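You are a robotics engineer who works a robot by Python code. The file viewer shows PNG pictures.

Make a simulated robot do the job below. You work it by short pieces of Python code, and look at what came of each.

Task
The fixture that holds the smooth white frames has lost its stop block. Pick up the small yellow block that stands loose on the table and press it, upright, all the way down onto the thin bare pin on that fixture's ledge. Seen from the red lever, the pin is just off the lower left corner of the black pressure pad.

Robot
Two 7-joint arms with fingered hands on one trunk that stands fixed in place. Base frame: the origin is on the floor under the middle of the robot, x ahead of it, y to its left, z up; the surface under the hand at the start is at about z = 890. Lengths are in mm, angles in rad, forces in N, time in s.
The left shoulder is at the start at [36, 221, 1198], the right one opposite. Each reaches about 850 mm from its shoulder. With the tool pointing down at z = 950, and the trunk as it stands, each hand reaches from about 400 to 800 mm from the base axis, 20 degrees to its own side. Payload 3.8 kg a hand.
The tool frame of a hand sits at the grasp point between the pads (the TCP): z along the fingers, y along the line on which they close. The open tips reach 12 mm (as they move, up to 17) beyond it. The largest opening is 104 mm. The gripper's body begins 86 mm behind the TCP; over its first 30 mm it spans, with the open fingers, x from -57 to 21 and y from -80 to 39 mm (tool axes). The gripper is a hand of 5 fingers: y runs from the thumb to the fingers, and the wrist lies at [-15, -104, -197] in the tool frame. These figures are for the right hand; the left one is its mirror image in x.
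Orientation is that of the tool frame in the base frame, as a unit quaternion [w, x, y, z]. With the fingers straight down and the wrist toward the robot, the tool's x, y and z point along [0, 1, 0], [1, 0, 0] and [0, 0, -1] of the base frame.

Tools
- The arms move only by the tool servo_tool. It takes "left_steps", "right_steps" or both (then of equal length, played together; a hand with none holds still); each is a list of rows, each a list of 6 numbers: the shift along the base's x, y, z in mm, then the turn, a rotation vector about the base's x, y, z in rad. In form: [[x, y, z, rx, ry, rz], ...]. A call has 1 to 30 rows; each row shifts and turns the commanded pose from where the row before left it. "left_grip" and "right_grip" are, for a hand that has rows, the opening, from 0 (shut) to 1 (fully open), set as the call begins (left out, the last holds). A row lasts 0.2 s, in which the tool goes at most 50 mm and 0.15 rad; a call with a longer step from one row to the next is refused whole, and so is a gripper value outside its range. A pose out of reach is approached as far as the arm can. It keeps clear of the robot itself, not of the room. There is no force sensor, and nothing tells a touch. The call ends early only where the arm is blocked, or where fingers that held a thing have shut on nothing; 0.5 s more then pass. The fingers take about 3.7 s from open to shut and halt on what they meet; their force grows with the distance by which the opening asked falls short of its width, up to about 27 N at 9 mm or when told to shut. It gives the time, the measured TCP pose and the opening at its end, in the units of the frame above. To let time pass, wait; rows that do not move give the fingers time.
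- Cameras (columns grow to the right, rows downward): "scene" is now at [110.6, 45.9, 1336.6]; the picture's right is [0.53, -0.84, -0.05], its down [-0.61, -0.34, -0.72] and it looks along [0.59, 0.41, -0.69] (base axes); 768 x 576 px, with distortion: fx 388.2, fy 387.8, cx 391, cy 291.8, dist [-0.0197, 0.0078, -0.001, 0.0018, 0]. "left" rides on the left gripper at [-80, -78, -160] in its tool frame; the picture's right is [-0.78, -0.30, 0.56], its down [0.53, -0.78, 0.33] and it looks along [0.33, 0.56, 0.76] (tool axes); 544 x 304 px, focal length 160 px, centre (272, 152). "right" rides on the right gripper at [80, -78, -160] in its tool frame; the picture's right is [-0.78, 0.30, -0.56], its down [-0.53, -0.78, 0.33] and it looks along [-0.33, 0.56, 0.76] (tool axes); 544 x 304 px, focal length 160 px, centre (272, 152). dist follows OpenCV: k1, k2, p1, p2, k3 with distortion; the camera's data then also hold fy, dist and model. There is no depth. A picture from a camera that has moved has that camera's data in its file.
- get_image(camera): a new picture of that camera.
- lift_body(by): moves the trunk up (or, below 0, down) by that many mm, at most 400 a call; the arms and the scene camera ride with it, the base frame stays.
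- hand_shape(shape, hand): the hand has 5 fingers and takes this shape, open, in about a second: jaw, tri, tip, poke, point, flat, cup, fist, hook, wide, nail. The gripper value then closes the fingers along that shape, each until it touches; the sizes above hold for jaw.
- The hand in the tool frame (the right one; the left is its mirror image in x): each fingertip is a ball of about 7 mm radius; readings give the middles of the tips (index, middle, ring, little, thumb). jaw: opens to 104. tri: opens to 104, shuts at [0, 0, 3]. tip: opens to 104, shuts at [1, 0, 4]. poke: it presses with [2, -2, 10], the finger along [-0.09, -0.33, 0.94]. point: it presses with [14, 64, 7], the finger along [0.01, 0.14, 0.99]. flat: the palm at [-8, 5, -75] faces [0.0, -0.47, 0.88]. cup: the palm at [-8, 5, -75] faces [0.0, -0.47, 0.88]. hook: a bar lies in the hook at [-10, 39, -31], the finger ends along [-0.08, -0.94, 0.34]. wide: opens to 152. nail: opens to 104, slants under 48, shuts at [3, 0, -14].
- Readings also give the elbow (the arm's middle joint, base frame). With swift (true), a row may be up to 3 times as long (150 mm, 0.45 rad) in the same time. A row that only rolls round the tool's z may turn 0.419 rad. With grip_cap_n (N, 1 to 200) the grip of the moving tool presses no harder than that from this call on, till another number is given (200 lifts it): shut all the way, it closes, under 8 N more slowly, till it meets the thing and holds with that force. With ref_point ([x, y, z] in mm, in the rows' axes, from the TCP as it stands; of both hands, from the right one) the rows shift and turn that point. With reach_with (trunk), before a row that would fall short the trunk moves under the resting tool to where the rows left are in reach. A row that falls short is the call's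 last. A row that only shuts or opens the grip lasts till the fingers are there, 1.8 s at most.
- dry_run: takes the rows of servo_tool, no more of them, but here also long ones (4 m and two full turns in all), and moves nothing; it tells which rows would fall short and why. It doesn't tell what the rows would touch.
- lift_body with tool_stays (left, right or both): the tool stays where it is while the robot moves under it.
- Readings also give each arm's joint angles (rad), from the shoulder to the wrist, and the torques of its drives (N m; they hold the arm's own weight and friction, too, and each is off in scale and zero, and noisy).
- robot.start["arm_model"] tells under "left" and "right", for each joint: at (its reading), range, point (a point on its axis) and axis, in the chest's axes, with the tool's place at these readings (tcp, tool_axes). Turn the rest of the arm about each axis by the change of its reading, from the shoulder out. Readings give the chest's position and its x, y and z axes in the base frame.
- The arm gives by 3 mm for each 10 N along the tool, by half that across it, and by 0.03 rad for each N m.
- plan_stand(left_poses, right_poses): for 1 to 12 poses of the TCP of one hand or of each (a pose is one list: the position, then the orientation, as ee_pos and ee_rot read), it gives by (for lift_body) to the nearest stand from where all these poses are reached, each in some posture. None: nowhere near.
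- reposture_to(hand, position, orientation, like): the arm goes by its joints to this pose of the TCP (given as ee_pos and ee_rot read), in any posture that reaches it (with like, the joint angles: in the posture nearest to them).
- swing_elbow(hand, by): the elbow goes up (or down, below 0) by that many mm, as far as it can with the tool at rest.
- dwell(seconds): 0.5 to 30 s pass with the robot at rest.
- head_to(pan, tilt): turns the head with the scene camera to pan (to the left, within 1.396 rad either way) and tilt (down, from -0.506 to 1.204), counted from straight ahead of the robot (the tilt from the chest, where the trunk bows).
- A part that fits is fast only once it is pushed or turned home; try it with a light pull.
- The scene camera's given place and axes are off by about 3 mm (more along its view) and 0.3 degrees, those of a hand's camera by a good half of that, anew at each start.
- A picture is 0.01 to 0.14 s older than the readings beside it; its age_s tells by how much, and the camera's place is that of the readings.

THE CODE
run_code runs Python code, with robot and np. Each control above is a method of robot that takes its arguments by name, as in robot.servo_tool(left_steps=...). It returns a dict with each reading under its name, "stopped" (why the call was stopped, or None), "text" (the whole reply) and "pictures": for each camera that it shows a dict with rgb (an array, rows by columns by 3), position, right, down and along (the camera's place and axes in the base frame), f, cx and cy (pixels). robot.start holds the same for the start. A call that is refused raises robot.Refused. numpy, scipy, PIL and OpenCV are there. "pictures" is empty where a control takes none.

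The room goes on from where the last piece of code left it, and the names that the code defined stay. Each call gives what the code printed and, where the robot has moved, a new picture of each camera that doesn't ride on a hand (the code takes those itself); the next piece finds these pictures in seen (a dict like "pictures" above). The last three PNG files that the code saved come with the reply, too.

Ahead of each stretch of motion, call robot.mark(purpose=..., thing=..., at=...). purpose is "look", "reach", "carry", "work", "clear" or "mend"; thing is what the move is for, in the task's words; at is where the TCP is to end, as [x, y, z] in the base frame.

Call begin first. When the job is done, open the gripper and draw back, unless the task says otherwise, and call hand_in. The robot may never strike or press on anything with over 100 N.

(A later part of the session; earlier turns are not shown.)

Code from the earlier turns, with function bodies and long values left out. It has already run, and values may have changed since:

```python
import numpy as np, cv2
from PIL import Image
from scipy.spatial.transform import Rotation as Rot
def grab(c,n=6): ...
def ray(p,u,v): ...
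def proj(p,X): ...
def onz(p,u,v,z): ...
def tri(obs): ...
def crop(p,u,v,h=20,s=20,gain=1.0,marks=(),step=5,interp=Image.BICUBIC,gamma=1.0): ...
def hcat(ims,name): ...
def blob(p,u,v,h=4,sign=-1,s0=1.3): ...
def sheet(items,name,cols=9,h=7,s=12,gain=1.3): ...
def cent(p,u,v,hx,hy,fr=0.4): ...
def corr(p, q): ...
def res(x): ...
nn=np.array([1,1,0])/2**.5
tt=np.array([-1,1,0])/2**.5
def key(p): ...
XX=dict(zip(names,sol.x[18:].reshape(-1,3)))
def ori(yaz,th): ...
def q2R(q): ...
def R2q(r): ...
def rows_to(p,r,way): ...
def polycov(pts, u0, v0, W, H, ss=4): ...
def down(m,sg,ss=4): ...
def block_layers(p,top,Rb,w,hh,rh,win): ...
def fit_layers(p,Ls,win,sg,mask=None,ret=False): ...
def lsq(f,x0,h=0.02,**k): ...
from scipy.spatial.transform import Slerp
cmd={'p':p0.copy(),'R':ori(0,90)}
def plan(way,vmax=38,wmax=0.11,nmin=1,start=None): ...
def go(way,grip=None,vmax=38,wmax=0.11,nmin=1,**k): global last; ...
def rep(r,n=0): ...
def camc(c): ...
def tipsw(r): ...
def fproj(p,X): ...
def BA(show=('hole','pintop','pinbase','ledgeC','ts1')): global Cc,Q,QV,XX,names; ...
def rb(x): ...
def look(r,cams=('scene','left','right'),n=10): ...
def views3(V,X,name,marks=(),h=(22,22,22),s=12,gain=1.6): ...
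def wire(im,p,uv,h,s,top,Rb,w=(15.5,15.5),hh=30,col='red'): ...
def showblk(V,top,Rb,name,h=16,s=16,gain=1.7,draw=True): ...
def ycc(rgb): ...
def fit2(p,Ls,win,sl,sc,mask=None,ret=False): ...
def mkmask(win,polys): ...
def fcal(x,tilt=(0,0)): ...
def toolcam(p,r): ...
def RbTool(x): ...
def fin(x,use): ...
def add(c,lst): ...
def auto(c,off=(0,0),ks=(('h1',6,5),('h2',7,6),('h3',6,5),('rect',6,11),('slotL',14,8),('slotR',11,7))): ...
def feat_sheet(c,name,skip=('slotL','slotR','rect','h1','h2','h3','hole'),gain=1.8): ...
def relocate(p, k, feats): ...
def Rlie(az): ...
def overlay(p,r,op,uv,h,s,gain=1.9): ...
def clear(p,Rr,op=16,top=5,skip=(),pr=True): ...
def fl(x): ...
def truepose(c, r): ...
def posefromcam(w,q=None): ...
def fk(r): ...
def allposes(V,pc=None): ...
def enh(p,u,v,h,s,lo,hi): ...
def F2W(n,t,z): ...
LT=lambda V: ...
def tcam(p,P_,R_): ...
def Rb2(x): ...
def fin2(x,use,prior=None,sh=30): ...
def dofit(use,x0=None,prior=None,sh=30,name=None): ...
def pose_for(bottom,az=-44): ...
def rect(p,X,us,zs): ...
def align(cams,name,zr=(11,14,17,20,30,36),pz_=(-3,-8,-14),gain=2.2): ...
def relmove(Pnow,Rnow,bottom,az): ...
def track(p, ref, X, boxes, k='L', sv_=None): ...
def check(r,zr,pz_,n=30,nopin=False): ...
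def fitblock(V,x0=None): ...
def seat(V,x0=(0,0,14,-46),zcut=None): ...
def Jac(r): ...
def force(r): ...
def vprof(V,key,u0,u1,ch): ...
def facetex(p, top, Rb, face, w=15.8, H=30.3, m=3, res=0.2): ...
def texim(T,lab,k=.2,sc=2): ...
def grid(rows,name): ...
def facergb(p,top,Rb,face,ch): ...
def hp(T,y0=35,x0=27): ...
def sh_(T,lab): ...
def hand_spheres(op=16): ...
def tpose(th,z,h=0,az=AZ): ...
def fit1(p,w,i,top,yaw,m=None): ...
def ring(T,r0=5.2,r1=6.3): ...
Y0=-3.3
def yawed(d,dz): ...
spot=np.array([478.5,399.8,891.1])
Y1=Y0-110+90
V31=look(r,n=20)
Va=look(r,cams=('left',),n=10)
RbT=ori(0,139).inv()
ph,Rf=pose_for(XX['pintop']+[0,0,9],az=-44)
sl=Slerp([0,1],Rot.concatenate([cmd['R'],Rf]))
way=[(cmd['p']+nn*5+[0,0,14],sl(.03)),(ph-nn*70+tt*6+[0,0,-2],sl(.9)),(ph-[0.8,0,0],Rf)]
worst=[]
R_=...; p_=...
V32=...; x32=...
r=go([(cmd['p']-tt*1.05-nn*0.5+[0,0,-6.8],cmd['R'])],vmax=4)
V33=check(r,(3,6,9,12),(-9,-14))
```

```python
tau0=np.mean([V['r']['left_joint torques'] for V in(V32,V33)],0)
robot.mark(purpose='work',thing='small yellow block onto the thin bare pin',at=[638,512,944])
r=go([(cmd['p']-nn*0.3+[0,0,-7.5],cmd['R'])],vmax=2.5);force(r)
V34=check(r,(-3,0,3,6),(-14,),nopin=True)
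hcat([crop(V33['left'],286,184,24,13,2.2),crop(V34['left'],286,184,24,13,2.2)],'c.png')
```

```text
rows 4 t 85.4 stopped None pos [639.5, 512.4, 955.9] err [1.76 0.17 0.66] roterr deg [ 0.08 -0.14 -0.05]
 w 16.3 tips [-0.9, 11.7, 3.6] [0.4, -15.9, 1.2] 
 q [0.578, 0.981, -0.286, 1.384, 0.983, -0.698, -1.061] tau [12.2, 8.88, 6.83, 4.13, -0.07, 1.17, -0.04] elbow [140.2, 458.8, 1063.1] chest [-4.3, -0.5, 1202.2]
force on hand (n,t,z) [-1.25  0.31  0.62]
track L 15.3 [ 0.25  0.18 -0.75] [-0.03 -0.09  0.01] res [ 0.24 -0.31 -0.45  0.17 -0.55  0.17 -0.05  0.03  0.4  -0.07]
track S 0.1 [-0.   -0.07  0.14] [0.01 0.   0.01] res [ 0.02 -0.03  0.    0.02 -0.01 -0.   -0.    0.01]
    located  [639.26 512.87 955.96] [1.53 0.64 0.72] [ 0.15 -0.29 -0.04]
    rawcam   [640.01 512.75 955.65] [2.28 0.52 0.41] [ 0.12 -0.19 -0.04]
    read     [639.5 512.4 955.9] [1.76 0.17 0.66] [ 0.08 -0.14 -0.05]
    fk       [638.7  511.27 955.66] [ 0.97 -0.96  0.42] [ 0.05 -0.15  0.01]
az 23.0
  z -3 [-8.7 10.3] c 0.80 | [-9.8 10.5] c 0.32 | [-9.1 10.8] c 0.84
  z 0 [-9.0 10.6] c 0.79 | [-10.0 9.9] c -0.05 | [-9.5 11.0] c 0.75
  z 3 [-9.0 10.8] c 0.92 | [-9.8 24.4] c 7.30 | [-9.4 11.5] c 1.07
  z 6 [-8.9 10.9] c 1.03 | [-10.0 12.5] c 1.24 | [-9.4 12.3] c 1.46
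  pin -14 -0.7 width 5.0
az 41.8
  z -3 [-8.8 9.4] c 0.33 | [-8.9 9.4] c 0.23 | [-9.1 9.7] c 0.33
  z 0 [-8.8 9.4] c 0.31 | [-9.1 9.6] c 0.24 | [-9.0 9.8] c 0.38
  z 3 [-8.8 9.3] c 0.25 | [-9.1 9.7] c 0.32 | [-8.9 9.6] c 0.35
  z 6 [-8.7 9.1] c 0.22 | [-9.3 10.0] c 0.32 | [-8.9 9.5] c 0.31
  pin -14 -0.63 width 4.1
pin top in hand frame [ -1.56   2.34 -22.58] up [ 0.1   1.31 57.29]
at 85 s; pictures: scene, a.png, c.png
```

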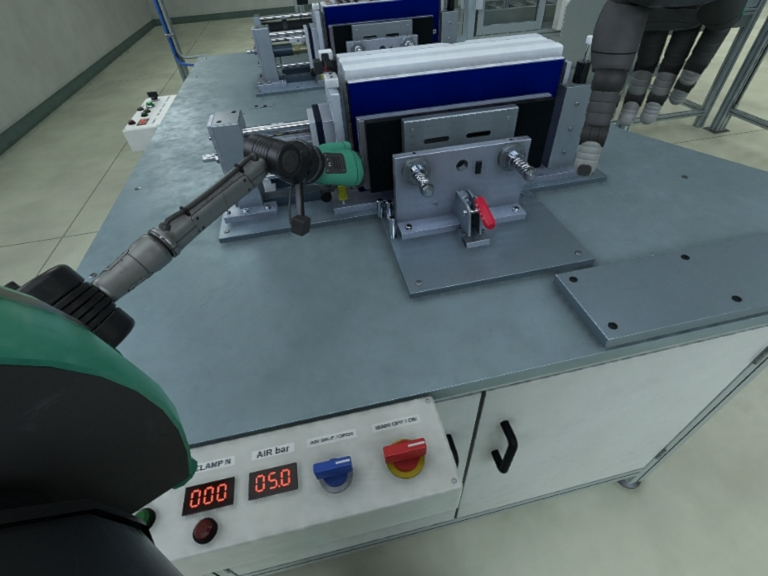

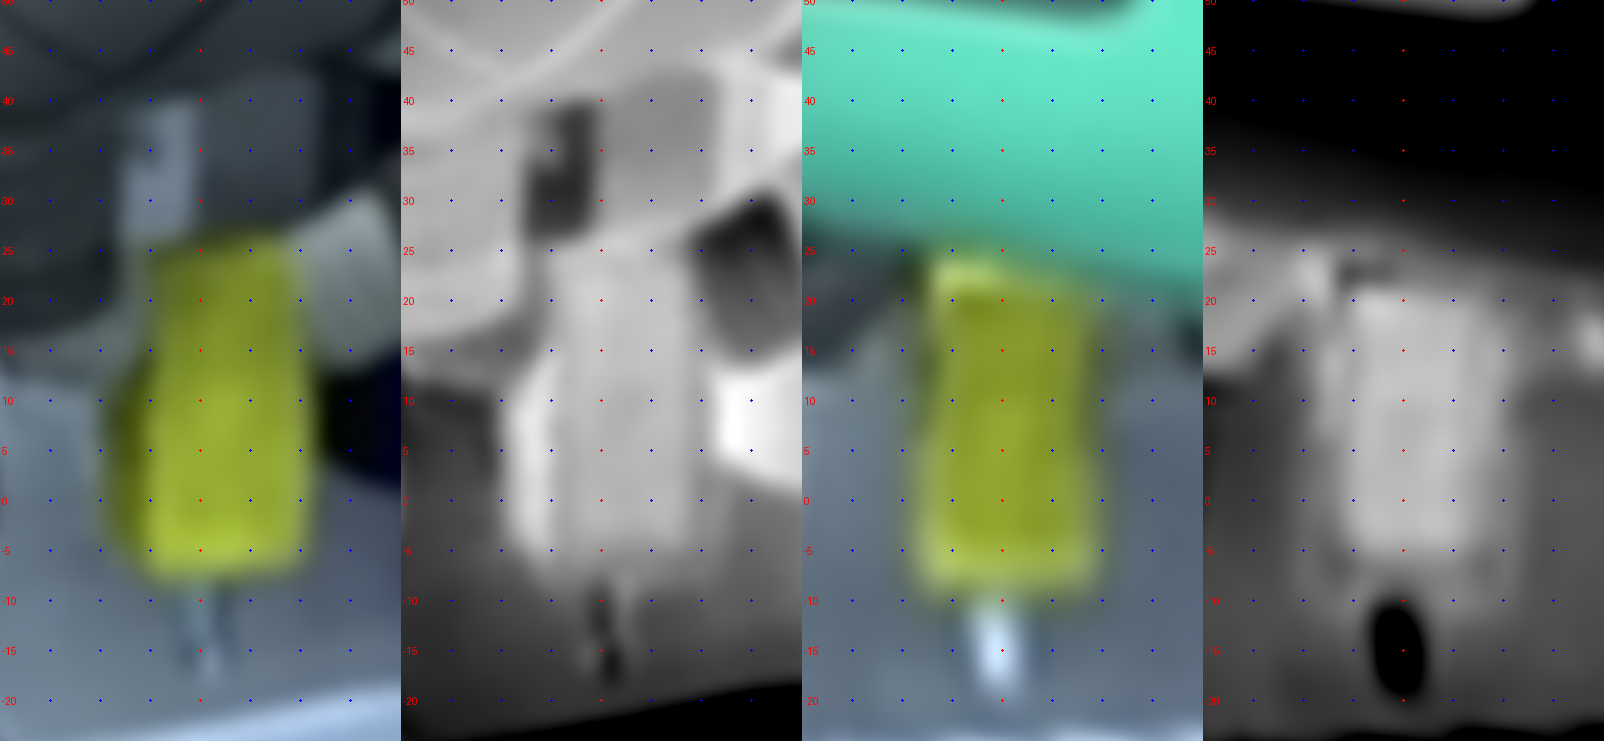

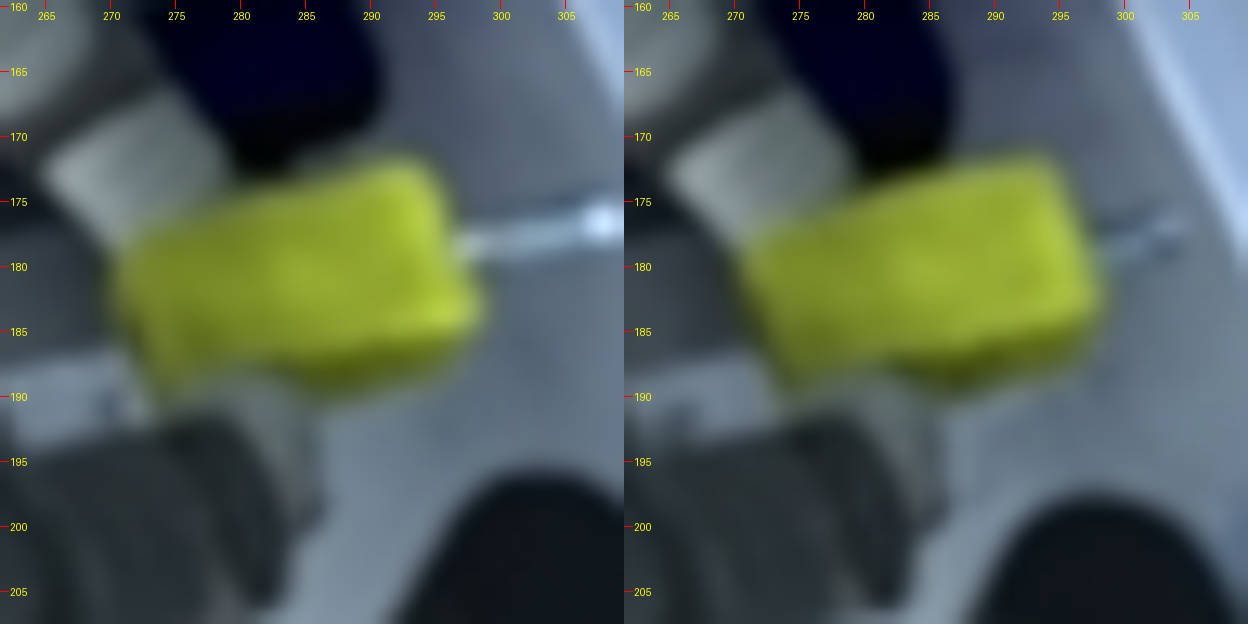

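```python
r=go([(cmd['p']-nn*0.3+[0,0,-10],cmd['R'])],vmax=2.5);force(r)
V35=check(r,(),(),nopin=True);seat(V35,zcut=0)
hcat([crop(V34['left'],286,184,24,13,2.2),crop(V35['left'],286,184,24,13,2.2)],'c.png')
```

```text
rows 6 t 87.0 stopped None pos [637.5, 511.5, 946.6] err [-0.02 -0.52  1.36] roterr deg [ 0.08 -0.14 -0.05]
 w 16.3 tips [-0.9, 11.7, 3.6] [0.4, -15.9, 1.2] 
 q [0.562, 0.976, -0.288, 1.379, 0.979, -0.677, -1.063] tau [12.48, 8.66, 6.66, 4.13, -0.07, 1.24, -0.04] elbow [139.1, 460.2, 1061.9] chest [-4.3, -0.5, 1202.2]
force on hand (n,t,z) [-2.04  1.07  1.02]
track L 19.1 [0.46 0.42 0.32] [ 0.01 -0.47 -0.04] res [ 0.04 -0.54 -0.39  0.12  0.03  0.22 -0.33 -0.01  0.45 -0.02]
track S 0.5 [-0.01 -0.09  0.04] [ 0.02 -0.01  0.03] res [ 0.04  0.02 -0.03 -0.08  0.   -0.01 -0.01  0.04]
    located  [638.56 512.36 946.81] [1.03 0.34 1.57] [ 0.31 -0.57 -0.  ]
    rawcam   [637.99 512.07 945.79] [0.46 0.05 0.55] [ 0.28 -0.11  0.08]
    read     [637.5 511.5 946.6] [-0.02 -0.52  1.36] [ 0.08 -0.14 -0.05]
    fk       [637.73 510.97 946.28] [ 0.21 -1.05  1.04] [ 0.12 -0.19  0.  ]
az 23.1
az 41.8
pin top in hand frame [ -1.4    3.33 -13.47] up [ 0.2   1.62 57.28]
seat cam 2 lateral, gap, yaw [  0.66   3.5  -52.17] 1.44
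seat cam 0 lateral, gap, yaw [  0.46   2.65 -47.4 ] 1.46
at 87 s; pictures: scene, a.png, c.png
```

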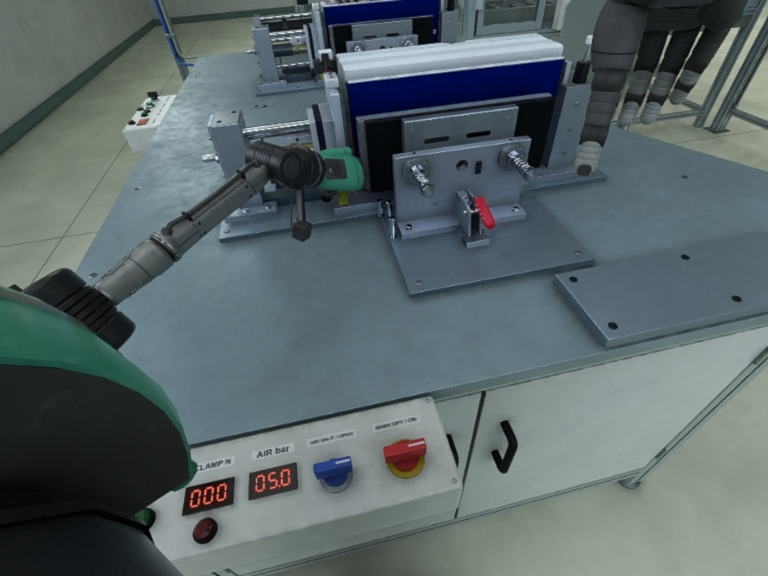

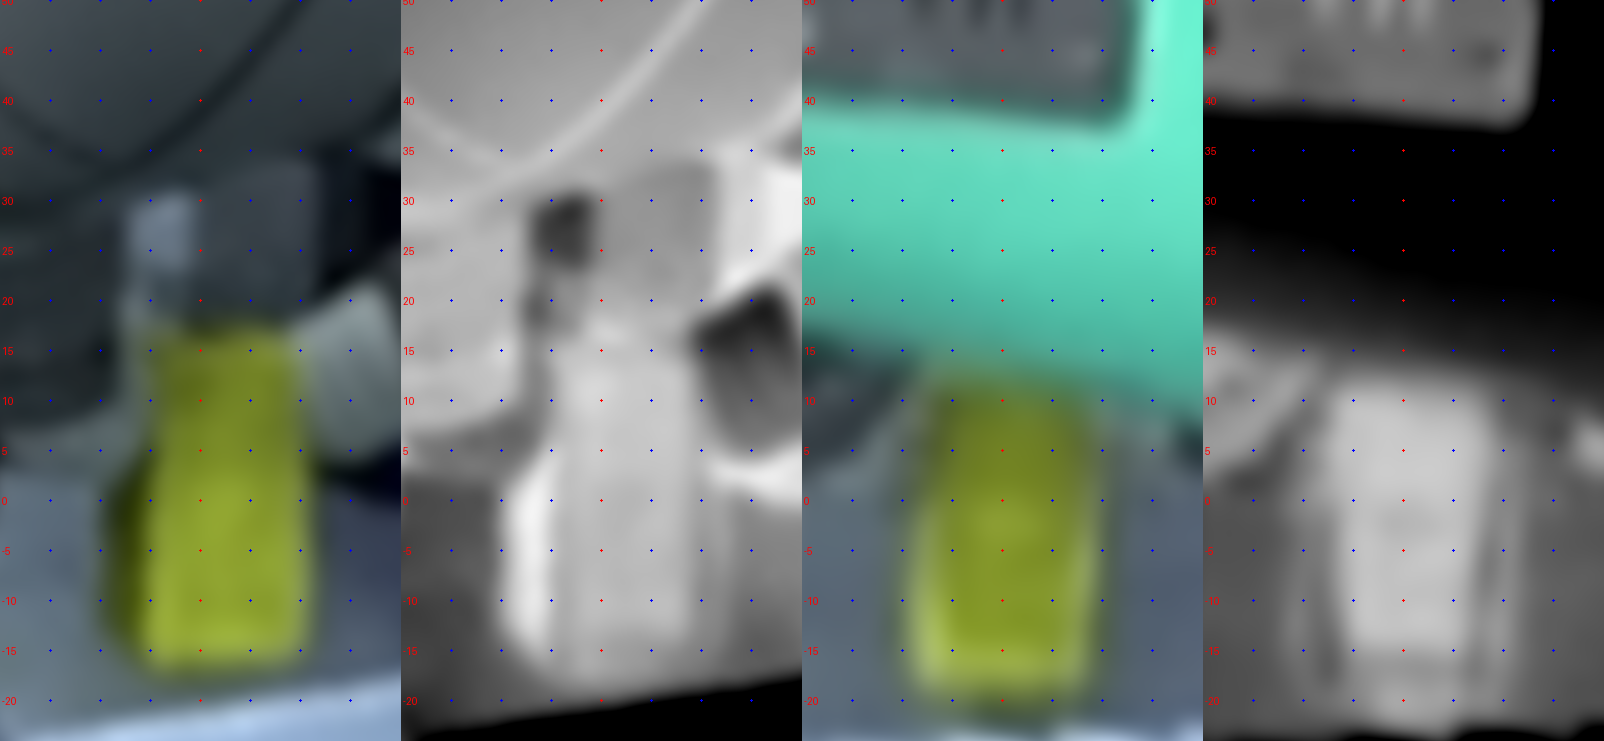

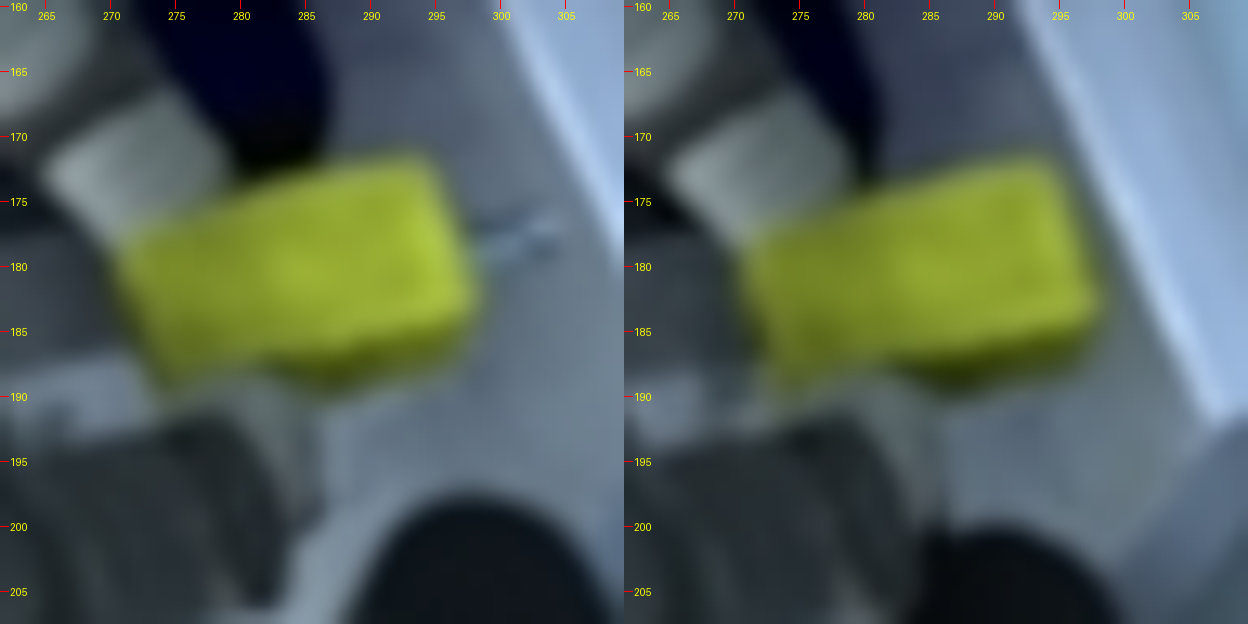

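```python
Pn=cmd['p'].copy()
r=go([(Pn+tt*1.8+[0,0,-11],cmd['R'])],vmax=2.5,grip=0.0,grip_cap_n=10);force(r)
V36=check(r,(),(),nopin=True);seat(V36,zcut=0)
hcat([crop(V35['left'],286,184,24,13,2.2),crop(V36['left'],286,184,24,13,2.2)],'c.png')
```

```text
rows 6 t 88.3 stopped None pos [637.2, 510.3, 943.1] err [ 0.95 -2.99  8.86] roterr deg [ 0.2  -0.93  0.11]
 w 15.6 tips [-0.9, 11.7, 3.6] [1.4, -15.3, 2.4] 
 q [0.55, 0.972, -0.286, 1.374, 0.977, -0.654, -1.068] tau [6.61, 6.94, 2.94, 0.86, 0.06, -0.43, 0.13] elbow [137.7, 456.8, 1056.3] chest [-6.4, -2.0, 1201.4]
force on hand (n,t,z) [-2.73  0.09 10.54]
track L 21.6 [ 0.15  0.06 -0.67] [ 0.11 -0.43  0.07] res [-0.07 -0.13 -0.25  0.2   0.24  0.58 -0.12 -0.05  0.8  -0.06]
track S 3.4 [ 0.01 -0.15  0.11] [ 0.03 -0.01  0.04] res [ 0.08  0.03 -0.05 -0.38  0.02 -0.02 -0.04  0.11]
    located  [637.96 511.75 943.66] [ 1.71 -1.54  9.42] [ 0.45 -1.19 -0.04]
    rawcam   [638.11 512.37 942.32] [ 1.86 -0.93  8.08] [ 0.35 -0.8   0.16]
    read     [637.2 510.3 943.1] [ 0.95 -2.99  8.86] [ 0.2  -0.93  0.11]
    fk       [636.38 510.71 942.51] [ 0.13 -2.58  8.27] [ 0.3  -0.84  0.03]
az 23.2
az 41.8
pin top in hand frame [ -1.45   4.18 -10.37] up [ 0.54  2.15 57.26]
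seat cam 2 lateral, gap, yaw [  0.83   1.78 -46.95] 1.4
seat cam 0 lateral, gap, yaw [  0.79   1.7  -47.5 ] 1.16
at 88 s; pictures: scene, a.png, c.png
```

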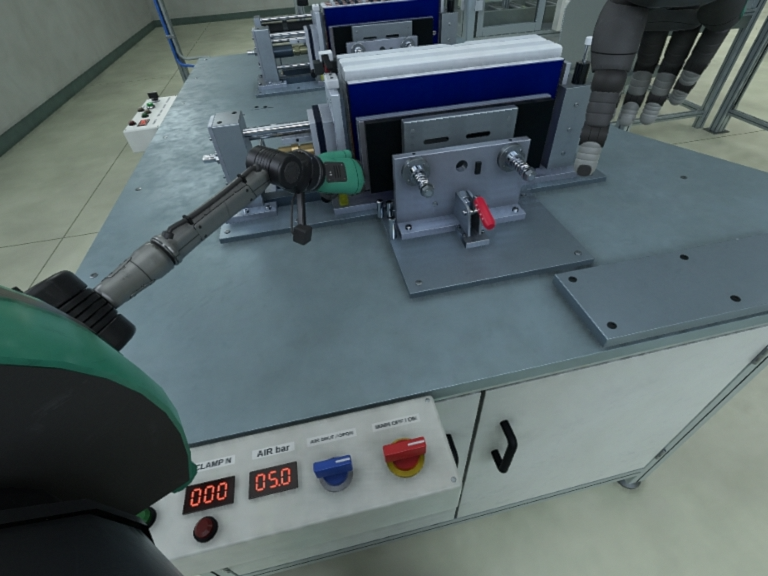

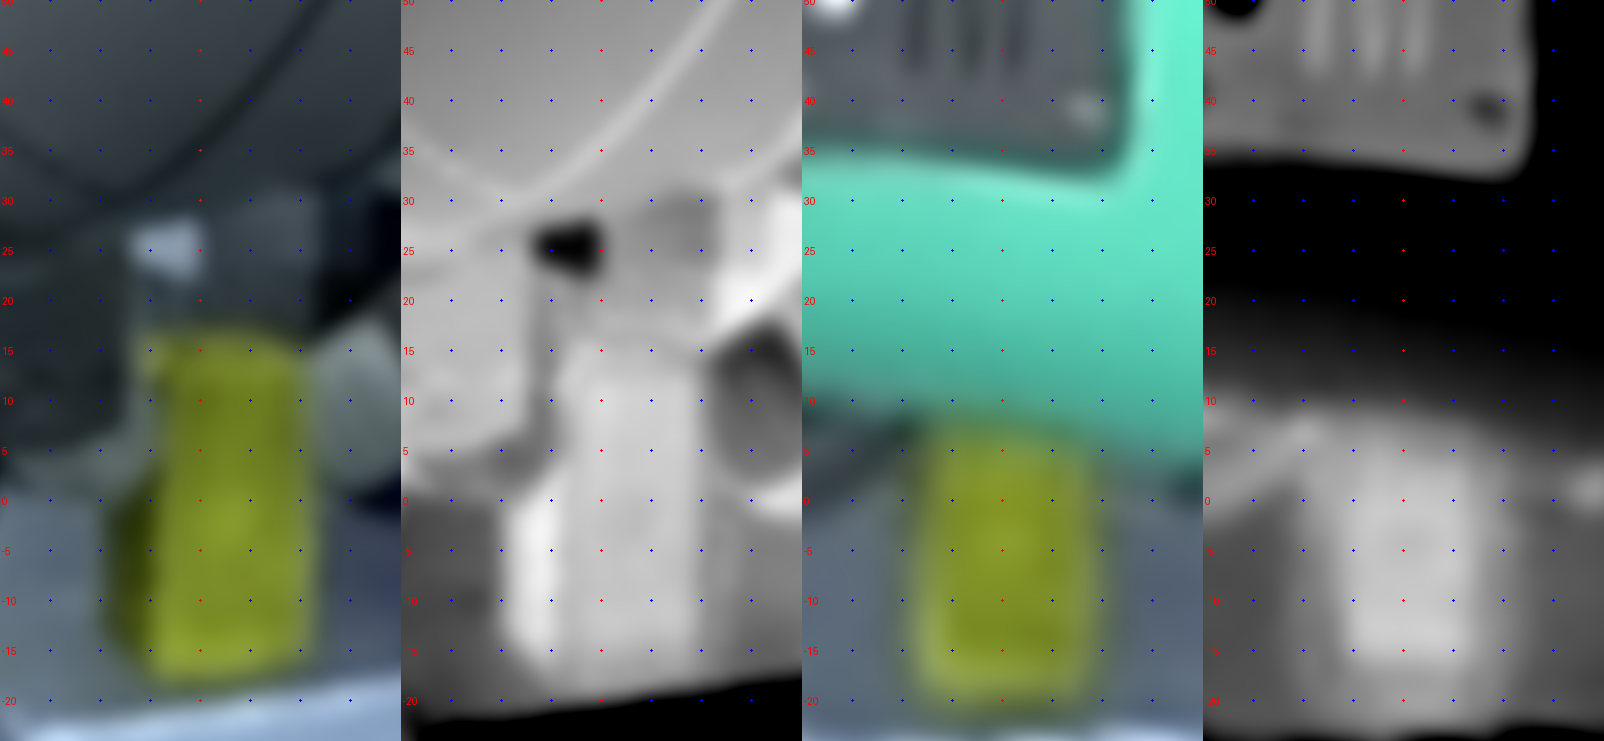

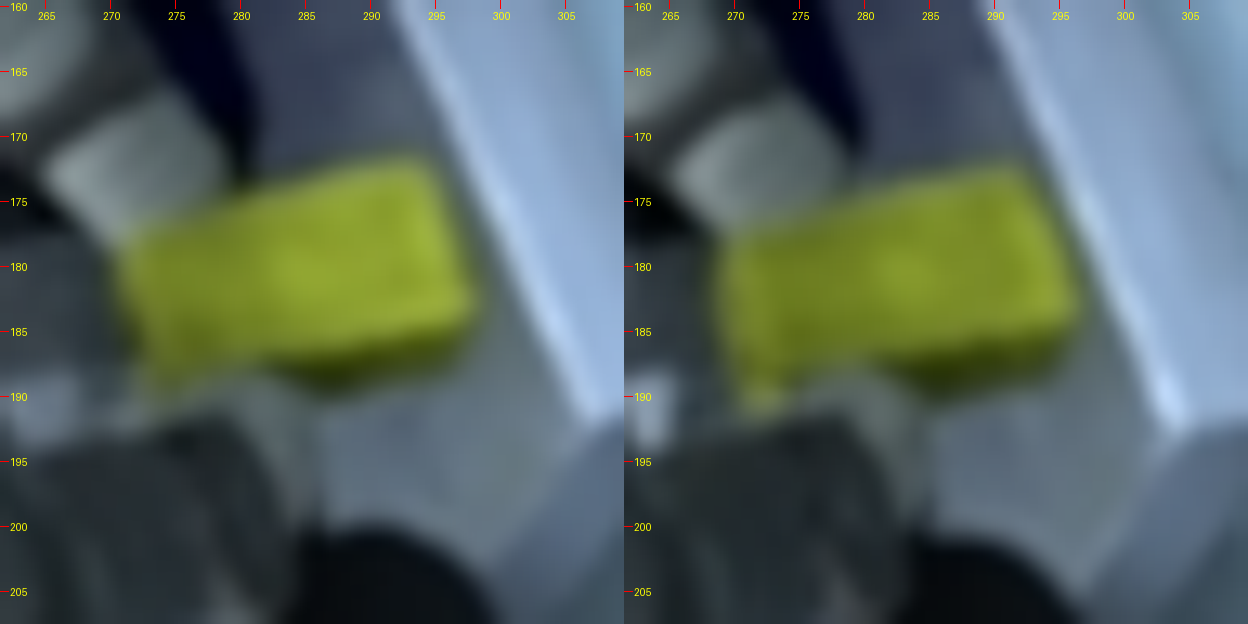

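```python
robot.mark(purpose='work',thing='small yellow block onto the thin bare pin',at=[639,513,958])
Rr=cmd['R']
r=go([(Pn+[0,0,-3.2],Rr)],vmax=4);force(r)
P_=cmd['p'].copy();Ptop=np.array([638.4,513.1,961.5])
pts_=[P_-tt*.4+[0,0,.3],P_-tt*.8+[0,0,.8],P_-tt*1.0+[0,0,2],P_-tt*1.0+[0,0,6],P_-tt*.7+[0,0,12],P_-tt*.4+nn*.7+[0,0,17],Ptop]
r=robot.servo_tool(left_steps=rows_to(P_,Rr,[(p,Rr) for p in pts_]),left_grip=0.2);cmd['p']=Ptop.copy();rep(r,7)
V37=check(r,(-10,-5,0,5),(),nopin=True);seat(V37)
```

```text
rows 3 t 89.3 stopped None pos [637.1, 510.8, 943.5] err [-0.42 -1.22  1.46] roterr deg [ 0.1  -0.3   0.07]
 w 15.6 tips [-0.9, 11.7, 3.6] [0.3, -14.2, 2.3] 
 q [0.555, 0.974, -0.288, 1.381, 0.976, -0.67, -1.061] tau [10.51, 8.67, 5.78, 3.87, 0.15, 0.67, 0.09] elbow [136.0, 459.9, 1059.5] chest [-3.6, -0.7, 1202.7]
force on hand (n,t,z) [ 1.03 -0.54  2.11]
rows 7 t 91.8 stopped None pos [638.2, 512.5, 962.0] err [-0.2 -0.6  0.5] roterr deg [ 0.14 -0.    0.01]
 w 21.9 tips [0.1, 18.0, 4.1] [0.0, -17.4, 3.2] 
 q [0.585, 0.99, -0.283, 1.391, 0.986, -0.71, -1.058] tau [12.67, 9.03, 6.65, 4.35, 0.03, 1.05, -0.01] elbow [138.5, 461.9, 1066.1] chest [-3.1, -0.3, 1202.8]
track L 8.9 [ 0.07  0.07 -0.6 ] [ 0.05 -0.19 -0.01] res [ 0.15 -0.35 -0.08  0.1  -0.21  0.17 -0.07 -0.16  0.13  0.04]
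track S 0.1 [ 0.01 -0.09  0.06] [ 0.01 -0.    0.01] res [-0.01 -0.03  0.01  0.02 -0.01 -0.01  0.01  0.01]
    located  [638.98 513.3  963.05] [0.58 0.2  1.55] [ 0.25 -0.37  0.01]
    rawcam   [639.34 513.58 962.4 ] [0.94 0.48 0.9 ] [ 0.25 -0.19  0.09]
    read     [638.2 512.5 962. ] [-0.2 -0.6  0.5] [ 0.14 -0.    0.01]
    fk       [639.5  513.25 963.71] [1.1  0.15 2.21] [ 0.19 -0.22  0.08]
az 23.0
  z -10 [-9.6 10.3] c 0.36 | [-10.5 10.2] c -0.14 | [-10.0 10.6] c 0.30
  z -5 [-9.8 10.4] c 0.30 | [-10.4 10.2] c -0.10 | [-10.3 10.8] c 0.28
  z 0 [-9.6 10.6] c 0.50 | [-10.4 9.9] c -0.27 | [-10.1 11.1] c 0.51
  z 5 [-9.8 10.8] c 0.50 | [-10.1 18.7] c 4.28 | [-10.1 11.7] c 0.79
az 41.8
  z -10 [-9.4 9.4] c -0.01 | [-9.3 10.0] c 0.37 | [-9.9 9.9] c 0.02
  z -5 [-9.3 9.5] c 0.07 | [-9.7 9.4] c -0.14 | [-9.8 9.8] c 0.03
  z 0 [-9.2 9.3] c 0.04 | [-10.1 9.5] c -0.30 | [-9.7 9.7] c 0.01
  z 5 [-9.1 9.1] c -0.01 | [-9.9 9.5] c -0.21 | [-9.5 9.6] c 0.03
pin top in hand frame [ -1.06   2.   -29.67] up [ 0.09  1.44 57.28]
seat cam 2 lateral, gap, yaw [  0.15   1.36 -42.58] 2.36
seat cam 0 lateral, gap, yaw [  0.53   1.34 -47.29] 1.65
at 92 s; pictures: scene, a.png
```

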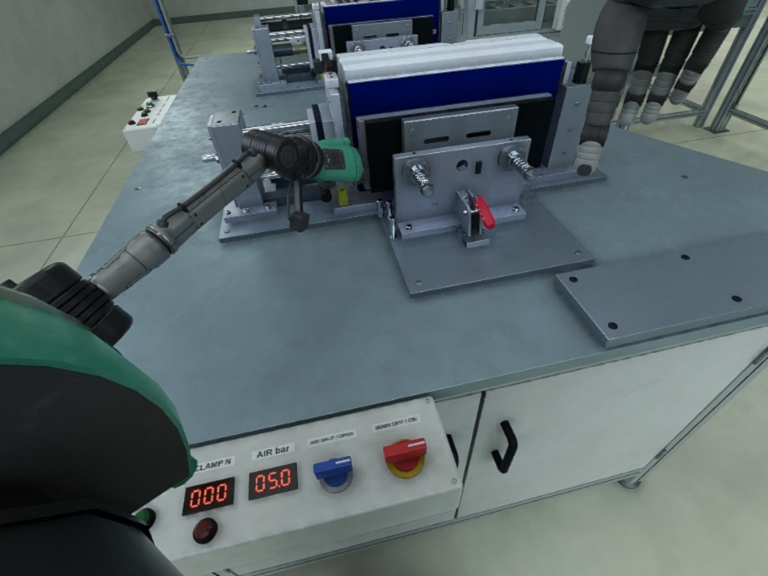

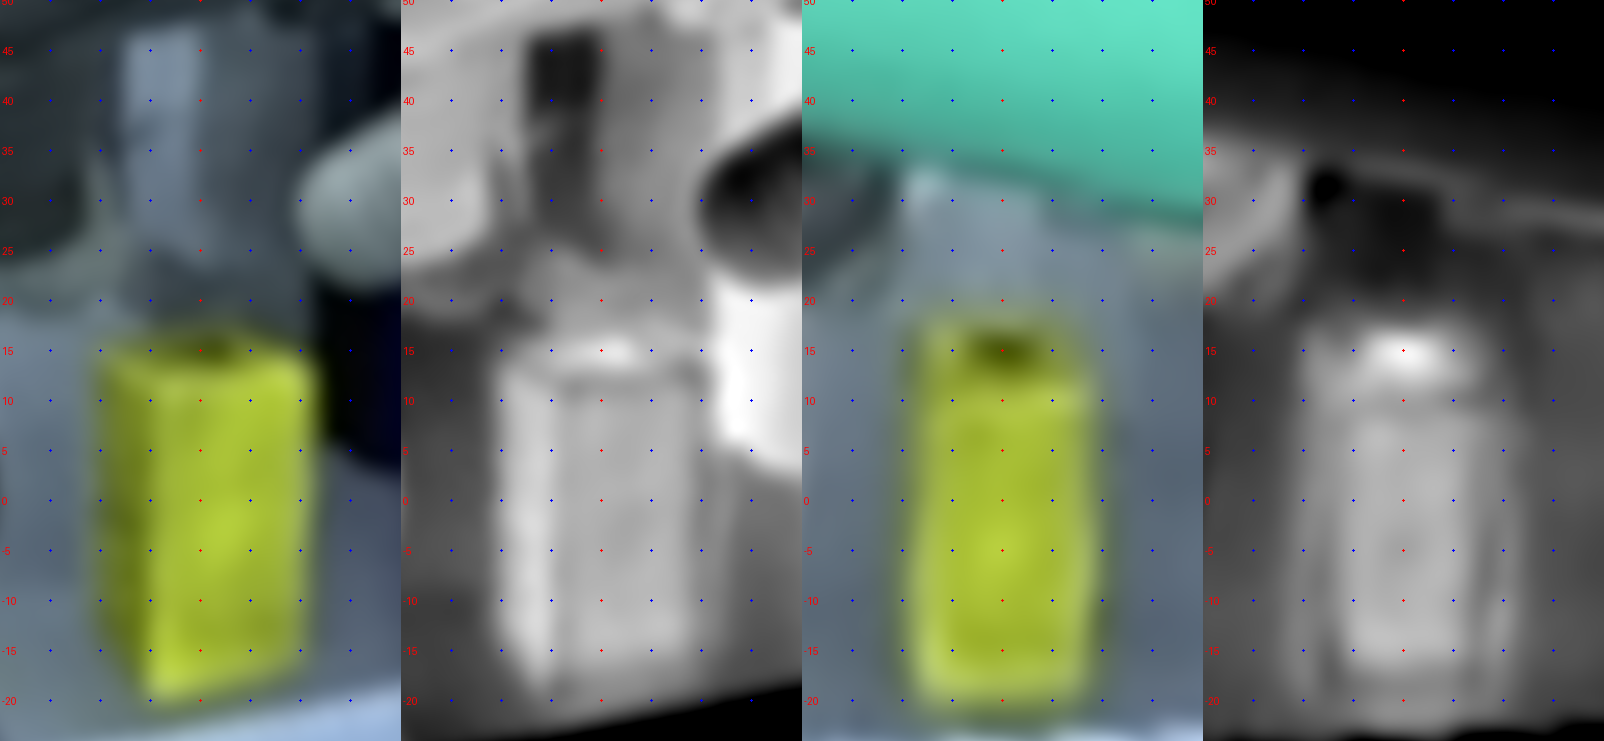

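```python
import inspect
print(cmd['p'], cmd['R'].as_quat())
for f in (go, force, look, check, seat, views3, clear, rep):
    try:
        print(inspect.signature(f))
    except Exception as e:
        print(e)
print(r['text'][:1500])
V=look(r); views3(V,XX['pintop'],'a.png')
```

```text
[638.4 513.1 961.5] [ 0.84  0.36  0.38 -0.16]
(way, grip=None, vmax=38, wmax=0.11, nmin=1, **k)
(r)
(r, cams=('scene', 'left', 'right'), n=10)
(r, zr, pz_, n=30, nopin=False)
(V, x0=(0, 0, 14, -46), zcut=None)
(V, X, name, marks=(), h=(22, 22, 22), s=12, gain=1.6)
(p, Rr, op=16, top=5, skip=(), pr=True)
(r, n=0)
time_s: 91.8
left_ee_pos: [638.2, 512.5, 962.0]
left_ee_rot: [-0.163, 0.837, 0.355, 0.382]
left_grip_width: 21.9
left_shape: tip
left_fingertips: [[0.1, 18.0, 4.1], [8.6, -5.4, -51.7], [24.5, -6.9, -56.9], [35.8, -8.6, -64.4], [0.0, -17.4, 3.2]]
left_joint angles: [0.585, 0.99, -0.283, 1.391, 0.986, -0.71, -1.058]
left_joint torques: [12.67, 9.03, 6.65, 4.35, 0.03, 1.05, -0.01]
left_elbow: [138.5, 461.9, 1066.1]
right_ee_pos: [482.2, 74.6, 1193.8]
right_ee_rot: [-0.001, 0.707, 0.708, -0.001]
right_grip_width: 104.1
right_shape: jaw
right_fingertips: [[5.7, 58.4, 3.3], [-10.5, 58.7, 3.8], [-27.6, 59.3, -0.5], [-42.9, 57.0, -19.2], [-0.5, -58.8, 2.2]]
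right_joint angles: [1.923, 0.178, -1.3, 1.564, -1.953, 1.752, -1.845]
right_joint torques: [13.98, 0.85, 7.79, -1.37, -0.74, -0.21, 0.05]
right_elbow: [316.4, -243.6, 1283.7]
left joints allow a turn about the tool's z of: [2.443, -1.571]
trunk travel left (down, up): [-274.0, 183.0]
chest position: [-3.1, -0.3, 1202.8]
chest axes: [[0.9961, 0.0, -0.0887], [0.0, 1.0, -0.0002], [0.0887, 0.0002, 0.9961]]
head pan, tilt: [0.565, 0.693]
at 92 s; pictures: a.png
```

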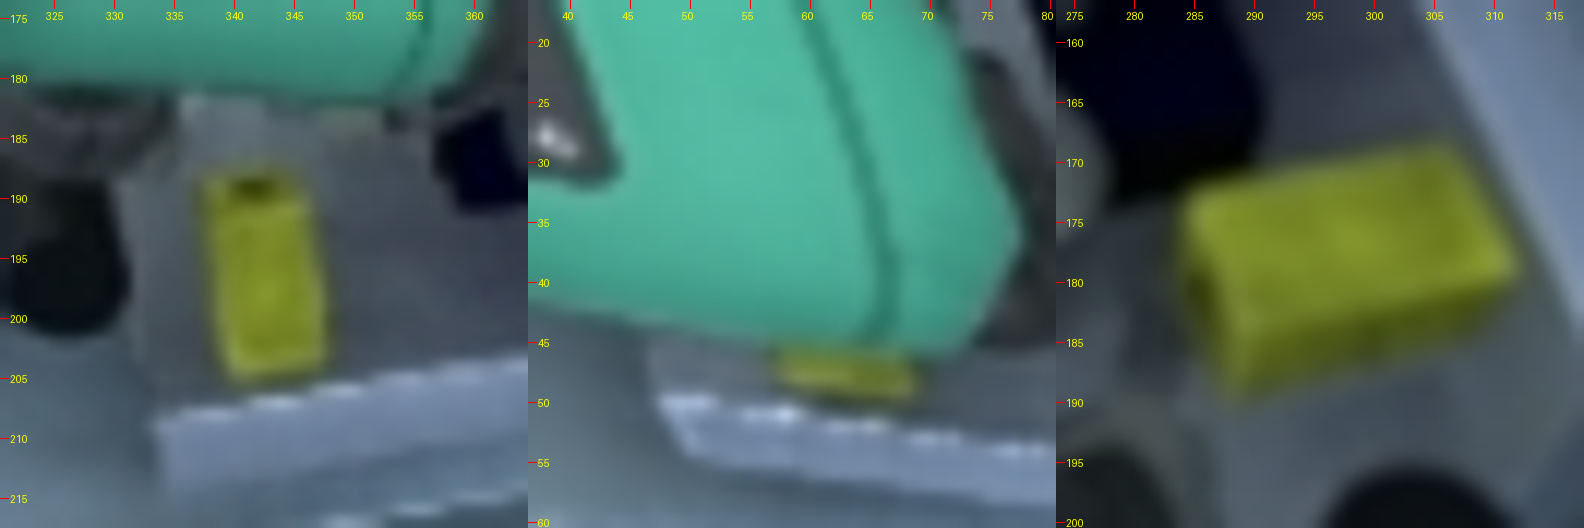

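```python
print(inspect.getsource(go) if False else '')
V0=check(r,(),(),nopin=True); print(seat(V0))
p0=np.array(cmd['p']); R0=cmd['R']
robot.mark(purpose="work", thing="small yellow block", at=[638.4,513.1,957.0])
r=go([(p0+np.array([0,0,-1.0]),R0)],grip=0.0,nmin=5,grip_cap_n=12)
print(r['left_ee_pos'], r['left_grip_width'], force(r))
r=go([(np.array([p0[0],p0[1],950.0])+1.0*tt,R0)],vmax=3)
print(r['left_ee_pos'], r['left_grip_width'], force(r), r['stopped'])
V=look(r); views3(V,XX['pintop'],'a.png')
```

```text
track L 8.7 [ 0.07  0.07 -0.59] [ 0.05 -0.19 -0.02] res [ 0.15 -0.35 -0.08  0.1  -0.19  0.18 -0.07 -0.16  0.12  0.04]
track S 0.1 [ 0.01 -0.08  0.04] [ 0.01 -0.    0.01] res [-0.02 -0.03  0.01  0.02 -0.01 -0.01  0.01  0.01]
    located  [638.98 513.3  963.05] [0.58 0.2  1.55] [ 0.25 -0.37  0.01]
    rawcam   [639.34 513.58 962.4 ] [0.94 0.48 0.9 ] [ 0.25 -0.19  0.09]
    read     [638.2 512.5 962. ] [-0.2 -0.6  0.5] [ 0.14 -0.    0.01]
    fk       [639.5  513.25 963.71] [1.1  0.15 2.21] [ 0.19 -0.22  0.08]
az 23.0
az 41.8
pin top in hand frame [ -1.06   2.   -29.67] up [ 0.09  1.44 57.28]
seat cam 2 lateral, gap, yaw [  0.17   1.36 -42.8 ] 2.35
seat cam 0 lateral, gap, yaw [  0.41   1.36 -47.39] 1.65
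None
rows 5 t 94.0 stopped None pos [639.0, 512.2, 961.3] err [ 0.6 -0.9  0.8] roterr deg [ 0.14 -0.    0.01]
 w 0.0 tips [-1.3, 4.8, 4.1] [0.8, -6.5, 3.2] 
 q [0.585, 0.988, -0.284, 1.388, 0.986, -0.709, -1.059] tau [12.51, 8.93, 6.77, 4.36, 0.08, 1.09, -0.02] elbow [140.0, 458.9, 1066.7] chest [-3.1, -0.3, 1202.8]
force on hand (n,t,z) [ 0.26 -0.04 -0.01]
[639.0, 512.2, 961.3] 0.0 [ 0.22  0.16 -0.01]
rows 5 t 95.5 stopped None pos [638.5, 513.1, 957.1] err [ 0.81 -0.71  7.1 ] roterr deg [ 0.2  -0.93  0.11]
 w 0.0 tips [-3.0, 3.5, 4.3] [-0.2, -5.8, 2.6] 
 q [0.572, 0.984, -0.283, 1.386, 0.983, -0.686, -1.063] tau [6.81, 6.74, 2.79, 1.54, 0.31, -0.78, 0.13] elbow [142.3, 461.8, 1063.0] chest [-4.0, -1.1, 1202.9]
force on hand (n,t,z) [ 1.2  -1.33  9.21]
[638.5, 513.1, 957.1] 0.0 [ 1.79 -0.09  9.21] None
at 96 s; pictures: scene, a.png
```

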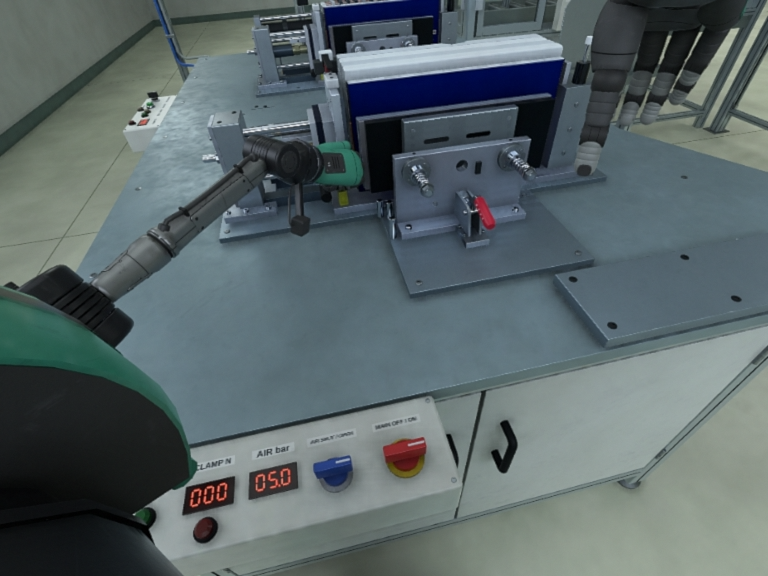

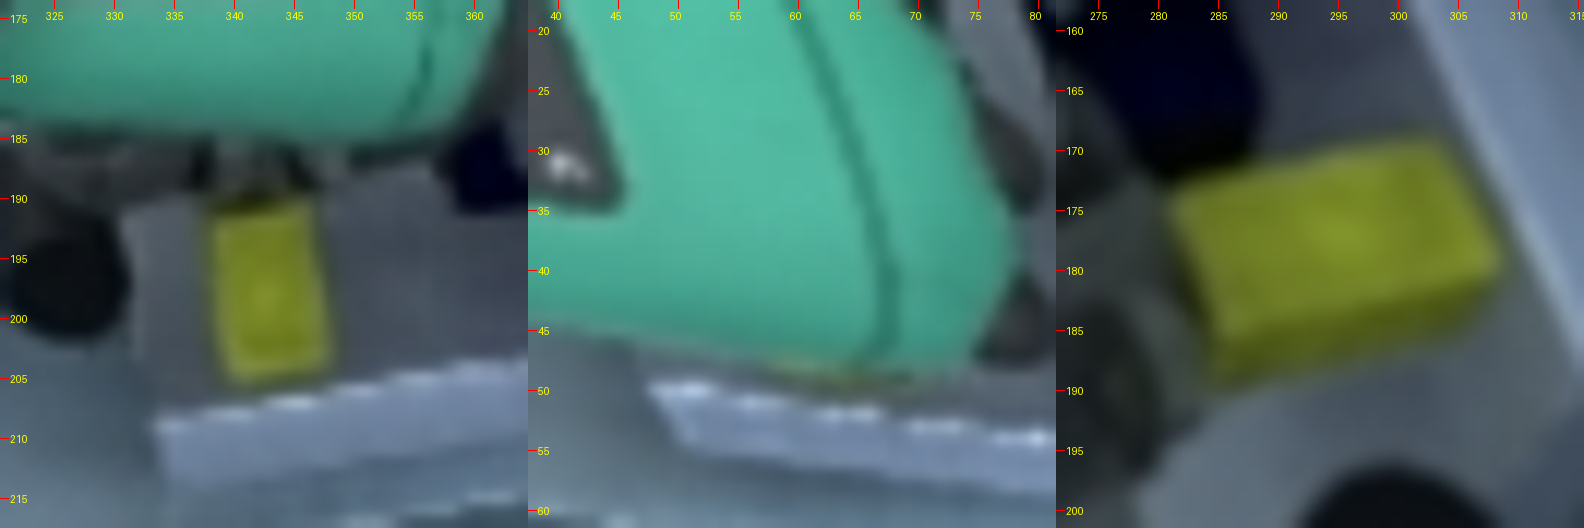

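```python
r=go([(np.array([p0[0],p0[1],938.0])+5.5*tt,R0)],vmax=3)
print(r['left_ee_pos'], r['left_grip_width'], force(r), r['stopped'])
V1=check(r,(),(),nopin=True); seat(V1)
views3(V1,XX['pintop'],'b.png')
```

```text
rows 6 t 97.1 stopped None pos [638.0, 513.0, 955.5] err [ 3.49 -3.99 17.5 ] roterr deg [ 0.38 -1.63 -0.2 ]
 w 0.0 tips [-0.8, 5.3, 4.0] [2.7, -3.6, 1.6] 
 q [0.55, 0.988, -0.276, 1.384, 0.998, -0.653, -1.077] tau [-2.15, 6.42, -1.91, -3.29, 0.09, -3.16, 0.37] elbow [134.8, 457.5, 1061.6] chest [-5.7, -2.9, 1202.0]
force on hand (n,t,z) [ 0.77 -5.79 21.28]
[638.0, 513.0, 955.5] 0.0 [ 4.64 -3.55 21.28] None
track L 15.5 [-0.14 -0.94  0.21] [ 0.05 -0.41  0.09] res [-0.06 -0.19 -0.15  0.14  0.07  0.45 -0.05  0.05  0.25 -0.34]
track S 3.1 [ 0.01 -0.14  0.24] [0.01 0.   0.01] res [ 0.29  0.07 -0.09 -0.18  0.   -0.02 -0.04  0.05]
    located  [637.64 513.84 955.92] [ 3.12 -3.15 17.92] [ 0.43 -1.99 -0.34]
    rawcam   [636.83 515.11 954.66] [ 2.32 -1.88 16.66] [ 0.3  -1.61 -0.2 ]
    read     [638.  513.  955.5] [ 3.49 -3.99 17.5 ] [ 0.38 -1.63 -0.2 ]
    fk       [637.26 513.14 955.21] [ 2.75 -3.85 17.21] [ 0.36 -1.72 -0.18]
az 22.2
az 41.9
pin top in hand frame [ -0.13   2.22 -22.62] up [ 1.13  2.69 57.23]
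seat cam 2 lateral, gap, yaw [  0.07   1.61 -45.04] 2.26
seat cam 0 lateral, gap, yaw [  0.36   1.06 -47.51] 1.65
at 97 s; pictures: scene, a.png, b.png
```

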